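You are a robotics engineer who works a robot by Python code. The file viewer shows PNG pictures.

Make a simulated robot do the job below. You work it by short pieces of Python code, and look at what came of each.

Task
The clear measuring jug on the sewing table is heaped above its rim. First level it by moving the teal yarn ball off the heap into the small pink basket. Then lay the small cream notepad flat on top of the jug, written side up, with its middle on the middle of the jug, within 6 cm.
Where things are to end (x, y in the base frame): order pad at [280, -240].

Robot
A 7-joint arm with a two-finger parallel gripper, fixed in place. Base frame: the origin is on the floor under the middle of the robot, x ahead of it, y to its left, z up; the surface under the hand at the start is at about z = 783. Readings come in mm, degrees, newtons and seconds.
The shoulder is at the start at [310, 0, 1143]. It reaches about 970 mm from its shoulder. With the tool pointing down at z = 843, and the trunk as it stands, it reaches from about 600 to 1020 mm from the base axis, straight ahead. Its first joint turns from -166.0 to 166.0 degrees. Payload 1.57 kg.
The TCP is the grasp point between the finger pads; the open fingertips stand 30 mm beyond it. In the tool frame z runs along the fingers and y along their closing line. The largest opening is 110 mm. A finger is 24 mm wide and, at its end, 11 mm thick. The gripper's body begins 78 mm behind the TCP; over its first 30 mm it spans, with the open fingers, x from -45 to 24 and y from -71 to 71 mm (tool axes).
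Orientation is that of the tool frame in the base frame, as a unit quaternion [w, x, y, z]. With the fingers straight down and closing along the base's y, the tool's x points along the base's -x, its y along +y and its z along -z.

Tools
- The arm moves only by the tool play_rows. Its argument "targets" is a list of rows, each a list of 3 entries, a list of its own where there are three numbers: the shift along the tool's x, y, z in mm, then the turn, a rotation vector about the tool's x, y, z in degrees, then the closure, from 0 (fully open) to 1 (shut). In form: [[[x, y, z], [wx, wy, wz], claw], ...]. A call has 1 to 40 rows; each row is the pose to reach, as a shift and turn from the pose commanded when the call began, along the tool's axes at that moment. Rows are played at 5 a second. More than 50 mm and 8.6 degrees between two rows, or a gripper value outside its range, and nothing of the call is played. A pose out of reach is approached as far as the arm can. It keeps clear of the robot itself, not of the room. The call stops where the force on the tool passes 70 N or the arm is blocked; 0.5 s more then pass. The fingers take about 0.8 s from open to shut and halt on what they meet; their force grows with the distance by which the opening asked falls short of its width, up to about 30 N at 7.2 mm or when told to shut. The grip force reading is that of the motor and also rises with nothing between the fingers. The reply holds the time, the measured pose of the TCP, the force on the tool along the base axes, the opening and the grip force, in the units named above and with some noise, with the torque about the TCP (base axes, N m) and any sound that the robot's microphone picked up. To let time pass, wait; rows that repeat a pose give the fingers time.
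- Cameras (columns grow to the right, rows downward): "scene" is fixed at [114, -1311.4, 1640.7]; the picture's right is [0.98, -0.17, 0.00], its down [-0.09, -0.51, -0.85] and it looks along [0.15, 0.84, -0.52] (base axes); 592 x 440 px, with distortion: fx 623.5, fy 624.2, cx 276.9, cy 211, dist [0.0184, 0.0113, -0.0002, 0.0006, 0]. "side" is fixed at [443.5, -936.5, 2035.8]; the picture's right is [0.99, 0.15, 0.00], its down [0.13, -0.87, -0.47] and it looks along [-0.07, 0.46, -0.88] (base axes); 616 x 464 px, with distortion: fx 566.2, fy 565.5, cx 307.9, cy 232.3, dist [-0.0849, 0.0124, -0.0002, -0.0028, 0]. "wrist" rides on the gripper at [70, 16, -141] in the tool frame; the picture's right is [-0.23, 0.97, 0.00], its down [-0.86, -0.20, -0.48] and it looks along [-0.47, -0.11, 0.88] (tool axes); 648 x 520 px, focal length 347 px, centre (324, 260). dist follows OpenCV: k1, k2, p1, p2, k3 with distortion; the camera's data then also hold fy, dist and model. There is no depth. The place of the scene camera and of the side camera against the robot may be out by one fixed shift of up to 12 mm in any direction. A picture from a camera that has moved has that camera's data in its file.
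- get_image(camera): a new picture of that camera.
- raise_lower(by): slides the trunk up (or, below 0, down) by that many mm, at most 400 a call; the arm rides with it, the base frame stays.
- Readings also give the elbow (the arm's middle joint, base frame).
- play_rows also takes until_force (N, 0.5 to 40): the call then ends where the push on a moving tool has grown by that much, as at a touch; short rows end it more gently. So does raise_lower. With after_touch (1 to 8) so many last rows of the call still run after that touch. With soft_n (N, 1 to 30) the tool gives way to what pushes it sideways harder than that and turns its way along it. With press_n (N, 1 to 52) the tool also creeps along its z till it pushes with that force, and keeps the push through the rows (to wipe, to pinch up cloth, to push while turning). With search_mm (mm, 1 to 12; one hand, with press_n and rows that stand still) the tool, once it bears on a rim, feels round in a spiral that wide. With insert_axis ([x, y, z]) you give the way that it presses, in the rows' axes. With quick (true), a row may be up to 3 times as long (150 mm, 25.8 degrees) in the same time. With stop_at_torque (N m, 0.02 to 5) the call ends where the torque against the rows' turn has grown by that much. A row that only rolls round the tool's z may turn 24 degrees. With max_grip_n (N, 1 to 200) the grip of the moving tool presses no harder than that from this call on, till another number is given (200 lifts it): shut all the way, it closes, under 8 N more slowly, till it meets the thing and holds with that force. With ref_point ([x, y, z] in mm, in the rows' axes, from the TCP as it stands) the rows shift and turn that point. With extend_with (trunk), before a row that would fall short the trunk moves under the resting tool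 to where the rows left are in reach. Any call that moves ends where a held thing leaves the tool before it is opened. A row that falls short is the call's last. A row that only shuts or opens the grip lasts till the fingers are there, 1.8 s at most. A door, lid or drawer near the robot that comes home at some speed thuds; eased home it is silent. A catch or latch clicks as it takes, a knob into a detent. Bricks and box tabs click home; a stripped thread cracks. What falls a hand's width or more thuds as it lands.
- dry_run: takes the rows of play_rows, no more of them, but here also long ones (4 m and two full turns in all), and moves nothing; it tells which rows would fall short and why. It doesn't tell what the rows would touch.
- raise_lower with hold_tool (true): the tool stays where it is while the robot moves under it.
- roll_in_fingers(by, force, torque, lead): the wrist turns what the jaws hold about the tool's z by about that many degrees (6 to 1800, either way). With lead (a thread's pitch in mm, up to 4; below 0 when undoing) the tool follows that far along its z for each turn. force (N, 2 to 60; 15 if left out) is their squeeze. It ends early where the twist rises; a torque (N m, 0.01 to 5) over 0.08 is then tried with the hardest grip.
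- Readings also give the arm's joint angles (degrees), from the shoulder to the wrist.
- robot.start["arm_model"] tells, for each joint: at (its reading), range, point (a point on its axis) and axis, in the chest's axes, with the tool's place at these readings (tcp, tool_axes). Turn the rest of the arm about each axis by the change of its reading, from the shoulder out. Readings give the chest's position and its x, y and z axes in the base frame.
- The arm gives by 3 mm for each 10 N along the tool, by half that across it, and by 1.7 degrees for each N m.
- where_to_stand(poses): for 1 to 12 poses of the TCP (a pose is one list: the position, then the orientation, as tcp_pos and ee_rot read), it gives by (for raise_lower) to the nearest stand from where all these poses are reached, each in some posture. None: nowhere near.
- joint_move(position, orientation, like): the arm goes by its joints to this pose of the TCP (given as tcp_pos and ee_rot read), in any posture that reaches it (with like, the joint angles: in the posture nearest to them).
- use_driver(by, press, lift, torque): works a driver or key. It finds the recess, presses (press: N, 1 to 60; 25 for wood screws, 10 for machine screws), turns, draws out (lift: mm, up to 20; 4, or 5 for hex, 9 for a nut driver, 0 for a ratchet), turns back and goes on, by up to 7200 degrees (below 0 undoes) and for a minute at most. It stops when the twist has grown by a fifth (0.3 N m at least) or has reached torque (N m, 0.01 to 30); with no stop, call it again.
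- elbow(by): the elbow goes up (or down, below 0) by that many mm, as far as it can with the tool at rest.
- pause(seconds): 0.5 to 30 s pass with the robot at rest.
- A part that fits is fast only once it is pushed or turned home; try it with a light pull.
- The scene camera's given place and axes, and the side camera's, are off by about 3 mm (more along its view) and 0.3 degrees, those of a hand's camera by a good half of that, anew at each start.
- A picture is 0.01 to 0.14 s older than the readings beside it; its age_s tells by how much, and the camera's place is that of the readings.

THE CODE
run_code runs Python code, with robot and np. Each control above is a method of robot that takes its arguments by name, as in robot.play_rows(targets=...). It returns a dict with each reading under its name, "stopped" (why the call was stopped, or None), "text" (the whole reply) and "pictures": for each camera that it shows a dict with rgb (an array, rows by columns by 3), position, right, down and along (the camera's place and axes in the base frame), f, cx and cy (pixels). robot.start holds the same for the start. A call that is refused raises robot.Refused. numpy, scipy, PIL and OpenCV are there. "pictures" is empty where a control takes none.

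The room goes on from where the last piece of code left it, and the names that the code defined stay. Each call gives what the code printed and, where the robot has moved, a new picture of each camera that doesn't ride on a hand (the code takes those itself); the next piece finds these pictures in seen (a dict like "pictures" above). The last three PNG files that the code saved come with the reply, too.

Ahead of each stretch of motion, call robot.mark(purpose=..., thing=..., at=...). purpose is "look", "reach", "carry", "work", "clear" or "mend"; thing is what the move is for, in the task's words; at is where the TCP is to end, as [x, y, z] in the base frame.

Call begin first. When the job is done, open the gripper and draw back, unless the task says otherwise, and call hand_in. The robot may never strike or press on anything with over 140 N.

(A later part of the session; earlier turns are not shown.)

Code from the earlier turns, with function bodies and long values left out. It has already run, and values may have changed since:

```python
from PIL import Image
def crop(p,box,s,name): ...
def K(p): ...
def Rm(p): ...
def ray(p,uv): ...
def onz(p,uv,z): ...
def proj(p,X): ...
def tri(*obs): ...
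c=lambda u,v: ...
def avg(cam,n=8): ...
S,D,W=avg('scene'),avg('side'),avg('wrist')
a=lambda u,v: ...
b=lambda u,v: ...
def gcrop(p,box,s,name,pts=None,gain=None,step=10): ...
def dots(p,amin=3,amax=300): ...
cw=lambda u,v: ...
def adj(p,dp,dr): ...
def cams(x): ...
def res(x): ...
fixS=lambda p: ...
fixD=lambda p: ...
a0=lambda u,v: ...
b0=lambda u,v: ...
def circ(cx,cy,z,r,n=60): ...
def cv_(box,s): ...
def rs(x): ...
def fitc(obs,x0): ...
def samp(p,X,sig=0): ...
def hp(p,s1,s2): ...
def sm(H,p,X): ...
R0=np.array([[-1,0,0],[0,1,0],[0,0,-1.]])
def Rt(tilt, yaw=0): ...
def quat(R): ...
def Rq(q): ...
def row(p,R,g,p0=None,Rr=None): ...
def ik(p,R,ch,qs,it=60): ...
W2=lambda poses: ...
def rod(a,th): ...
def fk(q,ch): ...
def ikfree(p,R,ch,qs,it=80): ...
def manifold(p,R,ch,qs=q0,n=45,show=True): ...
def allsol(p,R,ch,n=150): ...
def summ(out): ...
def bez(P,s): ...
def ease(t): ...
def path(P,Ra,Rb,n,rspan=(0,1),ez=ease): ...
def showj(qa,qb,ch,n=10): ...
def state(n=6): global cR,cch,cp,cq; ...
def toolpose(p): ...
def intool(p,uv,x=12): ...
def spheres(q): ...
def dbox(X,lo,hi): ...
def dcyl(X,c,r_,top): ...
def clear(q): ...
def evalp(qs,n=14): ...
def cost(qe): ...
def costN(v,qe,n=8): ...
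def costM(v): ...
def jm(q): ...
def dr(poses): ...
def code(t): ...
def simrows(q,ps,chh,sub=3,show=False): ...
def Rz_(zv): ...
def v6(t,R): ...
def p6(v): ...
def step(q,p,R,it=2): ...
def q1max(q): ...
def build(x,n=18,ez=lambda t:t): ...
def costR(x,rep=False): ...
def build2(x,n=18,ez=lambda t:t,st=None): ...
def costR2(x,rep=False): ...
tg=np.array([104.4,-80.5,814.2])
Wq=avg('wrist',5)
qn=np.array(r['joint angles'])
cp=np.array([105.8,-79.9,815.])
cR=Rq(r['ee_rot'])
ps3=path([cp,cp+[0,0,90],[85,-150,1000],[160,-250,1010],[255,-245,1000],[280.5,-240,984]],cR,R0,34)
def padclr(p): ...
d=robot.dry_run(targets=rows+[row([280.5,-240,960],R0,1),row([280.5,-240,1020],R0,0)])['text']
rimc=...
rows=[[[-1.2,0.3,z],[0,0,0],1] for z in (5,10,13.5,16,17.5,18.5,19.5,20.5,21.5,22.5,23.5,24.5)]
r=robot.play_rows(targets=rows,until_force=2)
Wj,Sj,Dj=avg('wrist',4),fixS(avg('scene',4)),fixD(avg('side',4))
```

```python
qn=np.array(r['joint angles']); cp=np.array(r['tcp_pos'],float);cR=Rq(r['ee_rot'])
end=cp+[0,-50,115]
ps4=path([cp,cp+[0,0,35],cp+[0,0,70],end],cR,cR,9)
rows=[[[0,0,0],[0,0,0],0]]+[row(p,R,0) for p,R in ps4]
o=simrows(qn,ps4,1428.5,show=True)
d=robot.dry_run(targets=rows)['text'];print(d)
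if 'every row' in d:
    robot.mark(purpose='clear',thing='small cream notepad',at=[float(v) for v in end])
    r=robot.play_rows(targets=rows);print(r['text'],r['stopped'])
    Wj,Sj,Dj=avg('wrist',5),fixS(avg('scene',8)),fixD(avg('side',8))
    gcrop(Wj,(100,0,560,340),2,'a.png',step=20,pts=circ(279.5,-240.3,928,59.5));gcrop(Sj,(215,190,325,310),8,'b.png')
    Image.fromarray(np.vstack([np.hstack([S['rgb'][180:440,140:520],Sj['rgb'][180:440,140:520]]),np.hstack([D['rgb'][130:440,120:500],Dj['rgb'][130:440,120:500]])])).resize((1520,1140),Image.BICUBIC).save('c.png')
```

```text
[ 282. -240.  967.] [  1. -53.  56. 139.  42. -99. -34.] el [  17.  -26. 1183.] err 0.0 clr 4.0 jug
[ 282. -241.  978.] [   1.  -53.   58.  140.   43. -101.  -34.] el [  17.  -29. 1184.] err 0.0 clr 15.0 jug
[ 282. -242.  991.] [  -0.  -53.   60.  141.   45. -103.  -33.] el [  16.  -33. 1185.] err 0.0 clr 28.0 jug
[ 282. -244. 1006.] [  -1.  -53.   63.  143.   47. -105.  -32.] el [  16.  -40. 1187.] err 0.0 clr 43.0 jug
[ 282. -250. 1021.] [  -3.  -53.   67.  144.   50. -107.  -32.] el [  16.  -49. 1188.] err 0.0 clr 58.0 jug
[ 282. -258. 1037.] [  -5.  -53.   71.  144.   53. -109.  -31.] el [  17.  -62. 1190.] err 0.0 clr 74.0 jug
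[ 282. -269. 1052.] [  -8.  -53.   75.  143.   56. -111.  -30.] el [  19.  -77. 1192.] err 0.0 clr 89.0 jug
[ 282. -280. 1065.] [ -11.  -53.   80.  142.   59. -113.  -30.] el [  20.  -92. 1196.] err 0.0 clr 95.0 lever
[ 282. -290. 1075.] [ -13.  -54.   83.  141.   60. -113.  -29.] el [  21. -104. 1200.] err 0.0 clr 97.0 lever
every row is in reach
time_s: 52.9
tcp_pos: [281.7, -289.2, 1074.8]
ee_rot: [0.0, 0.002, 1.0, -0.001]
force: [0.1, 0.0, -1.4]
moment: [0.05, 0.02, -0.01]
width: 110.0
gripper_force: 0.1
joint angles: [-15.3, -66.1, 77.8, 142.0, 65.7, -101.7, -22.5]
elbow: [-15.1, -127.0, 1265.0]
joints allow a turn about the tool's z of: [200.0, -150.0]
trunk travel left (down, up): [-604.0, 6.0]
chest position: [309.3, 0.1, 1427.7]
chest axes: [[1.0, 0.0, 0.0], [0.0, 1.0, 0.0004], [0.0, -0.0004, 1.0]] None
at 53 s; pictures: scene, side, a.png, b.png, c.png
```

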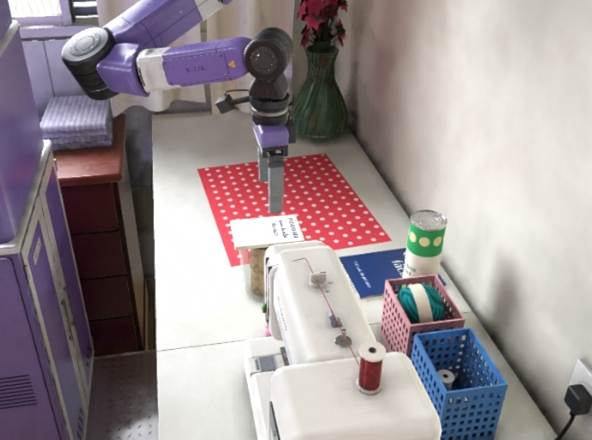

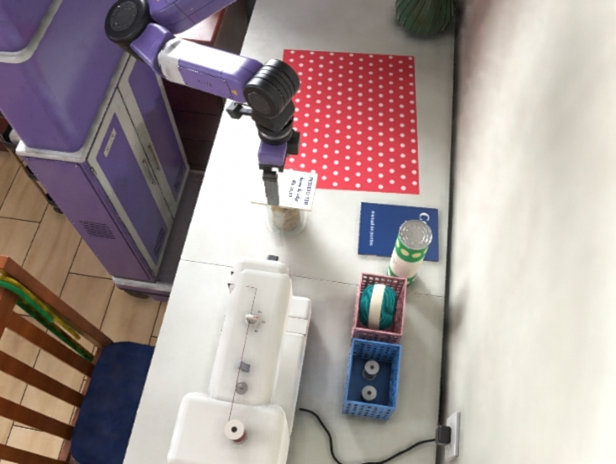

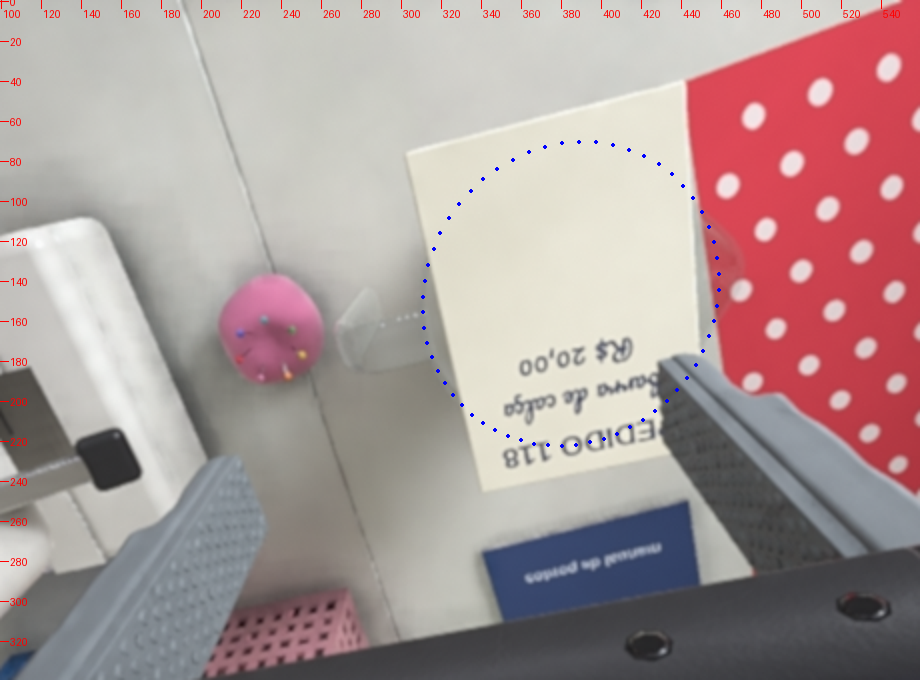

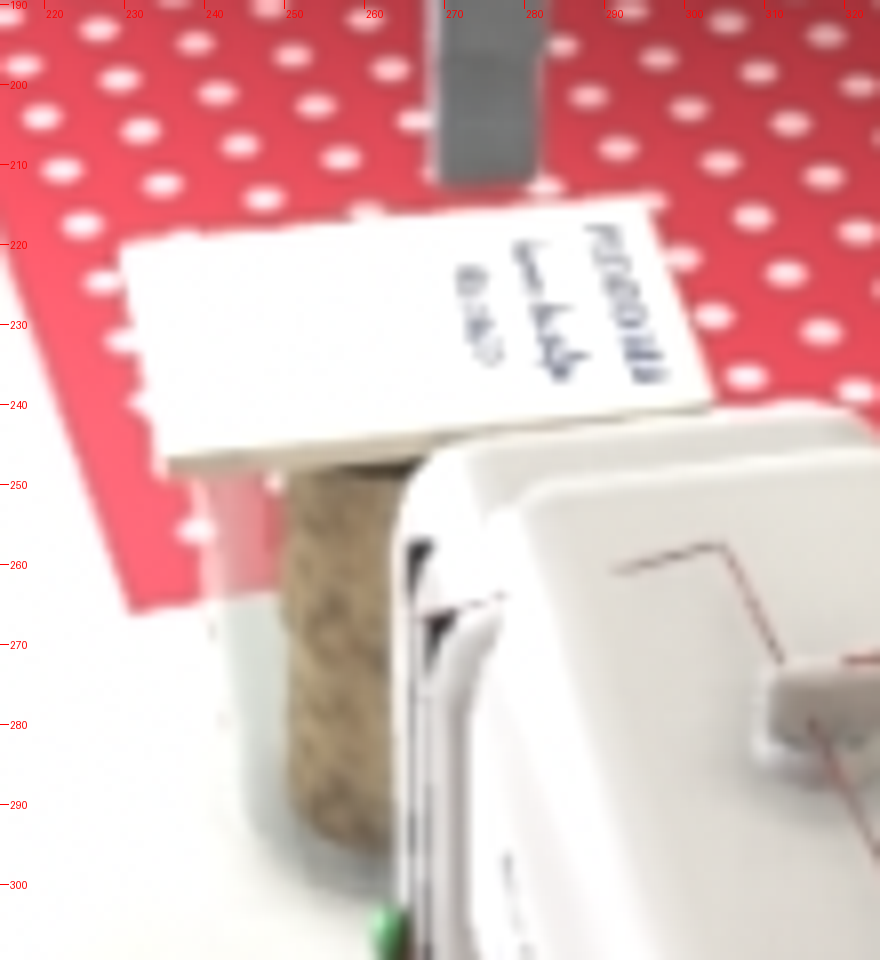

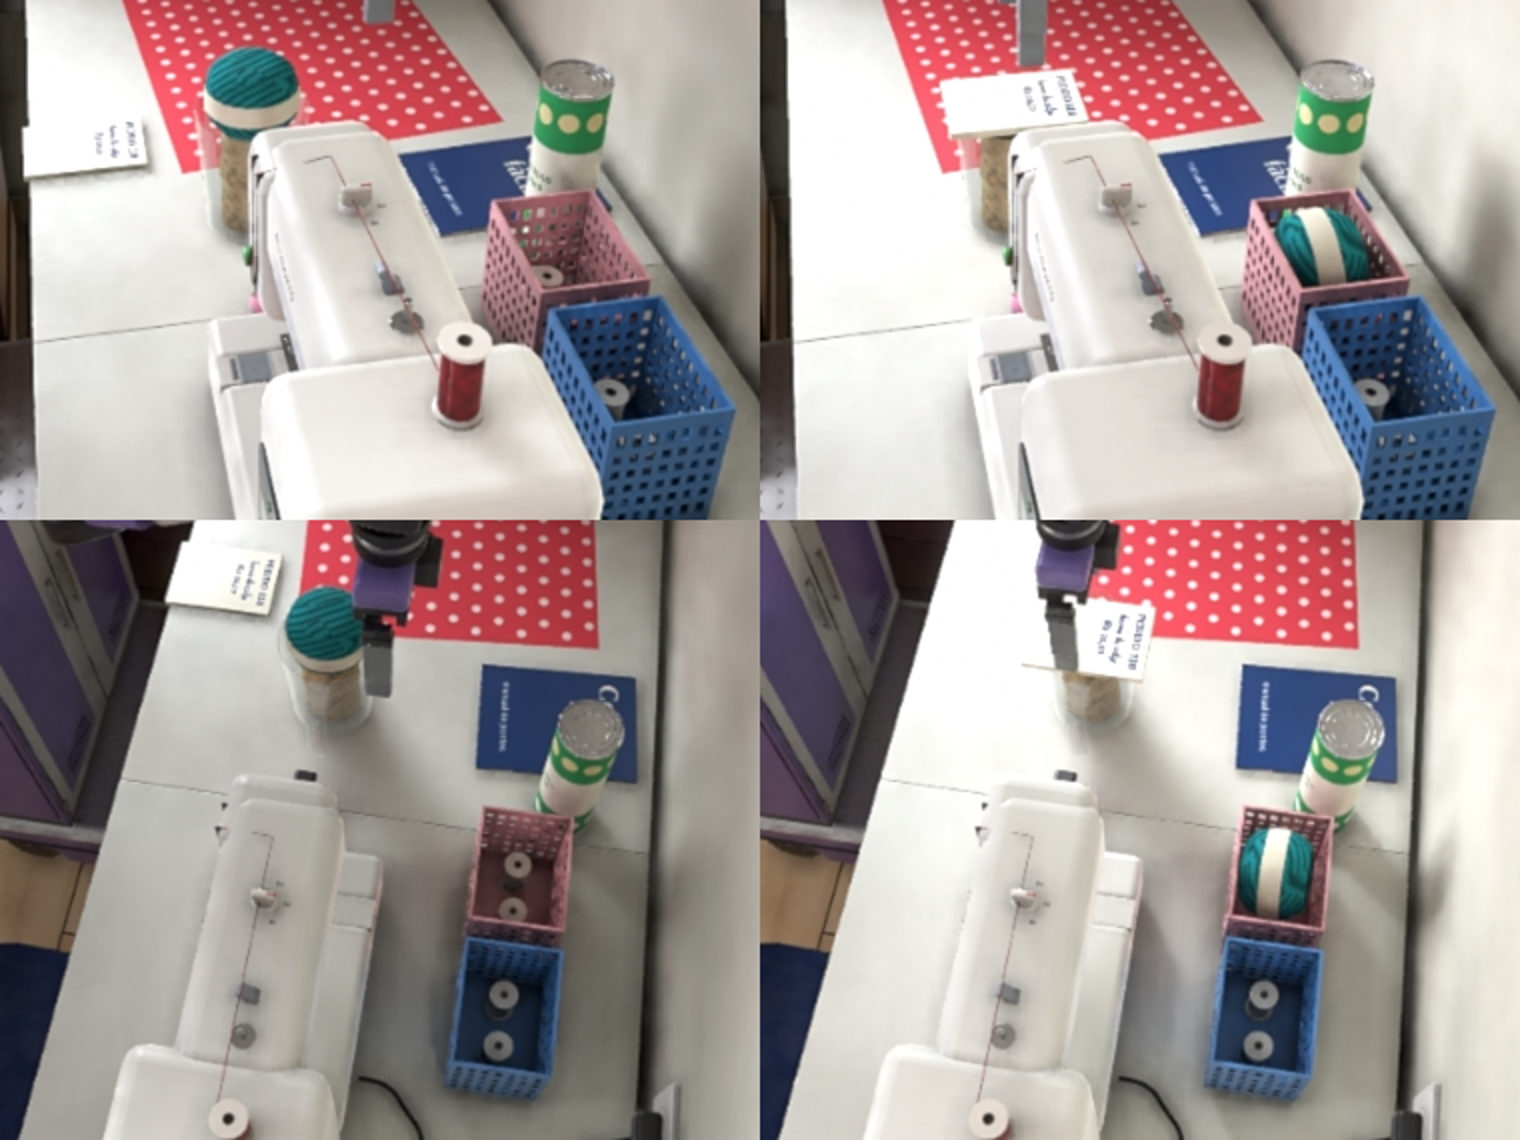

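```python
E=cv_((100,0),2);A=cv_((215,190),8)
c1=tri((Wj,E(406,152)),(Sj,A(165,457)))[0];c2=tri((Wj,E(483,492)),(Sj,A(714,402)))[0];c3=tri((Wj,E(685,80)),(Sj,A(120,246)))[0]
print(c1,c2,c3,'middle',(c2+c3)/2)
```

```text
[ 210.  -289.8  936.2] [ 348.3 -291.1  936.5] [ 210.5 -191.5  936.4] middle [ 279.4  -241.3   936.45]
at 53 s; pictures: none, as the robot has not moved
```

Request:
hand_in()

```text
Handed in.
```

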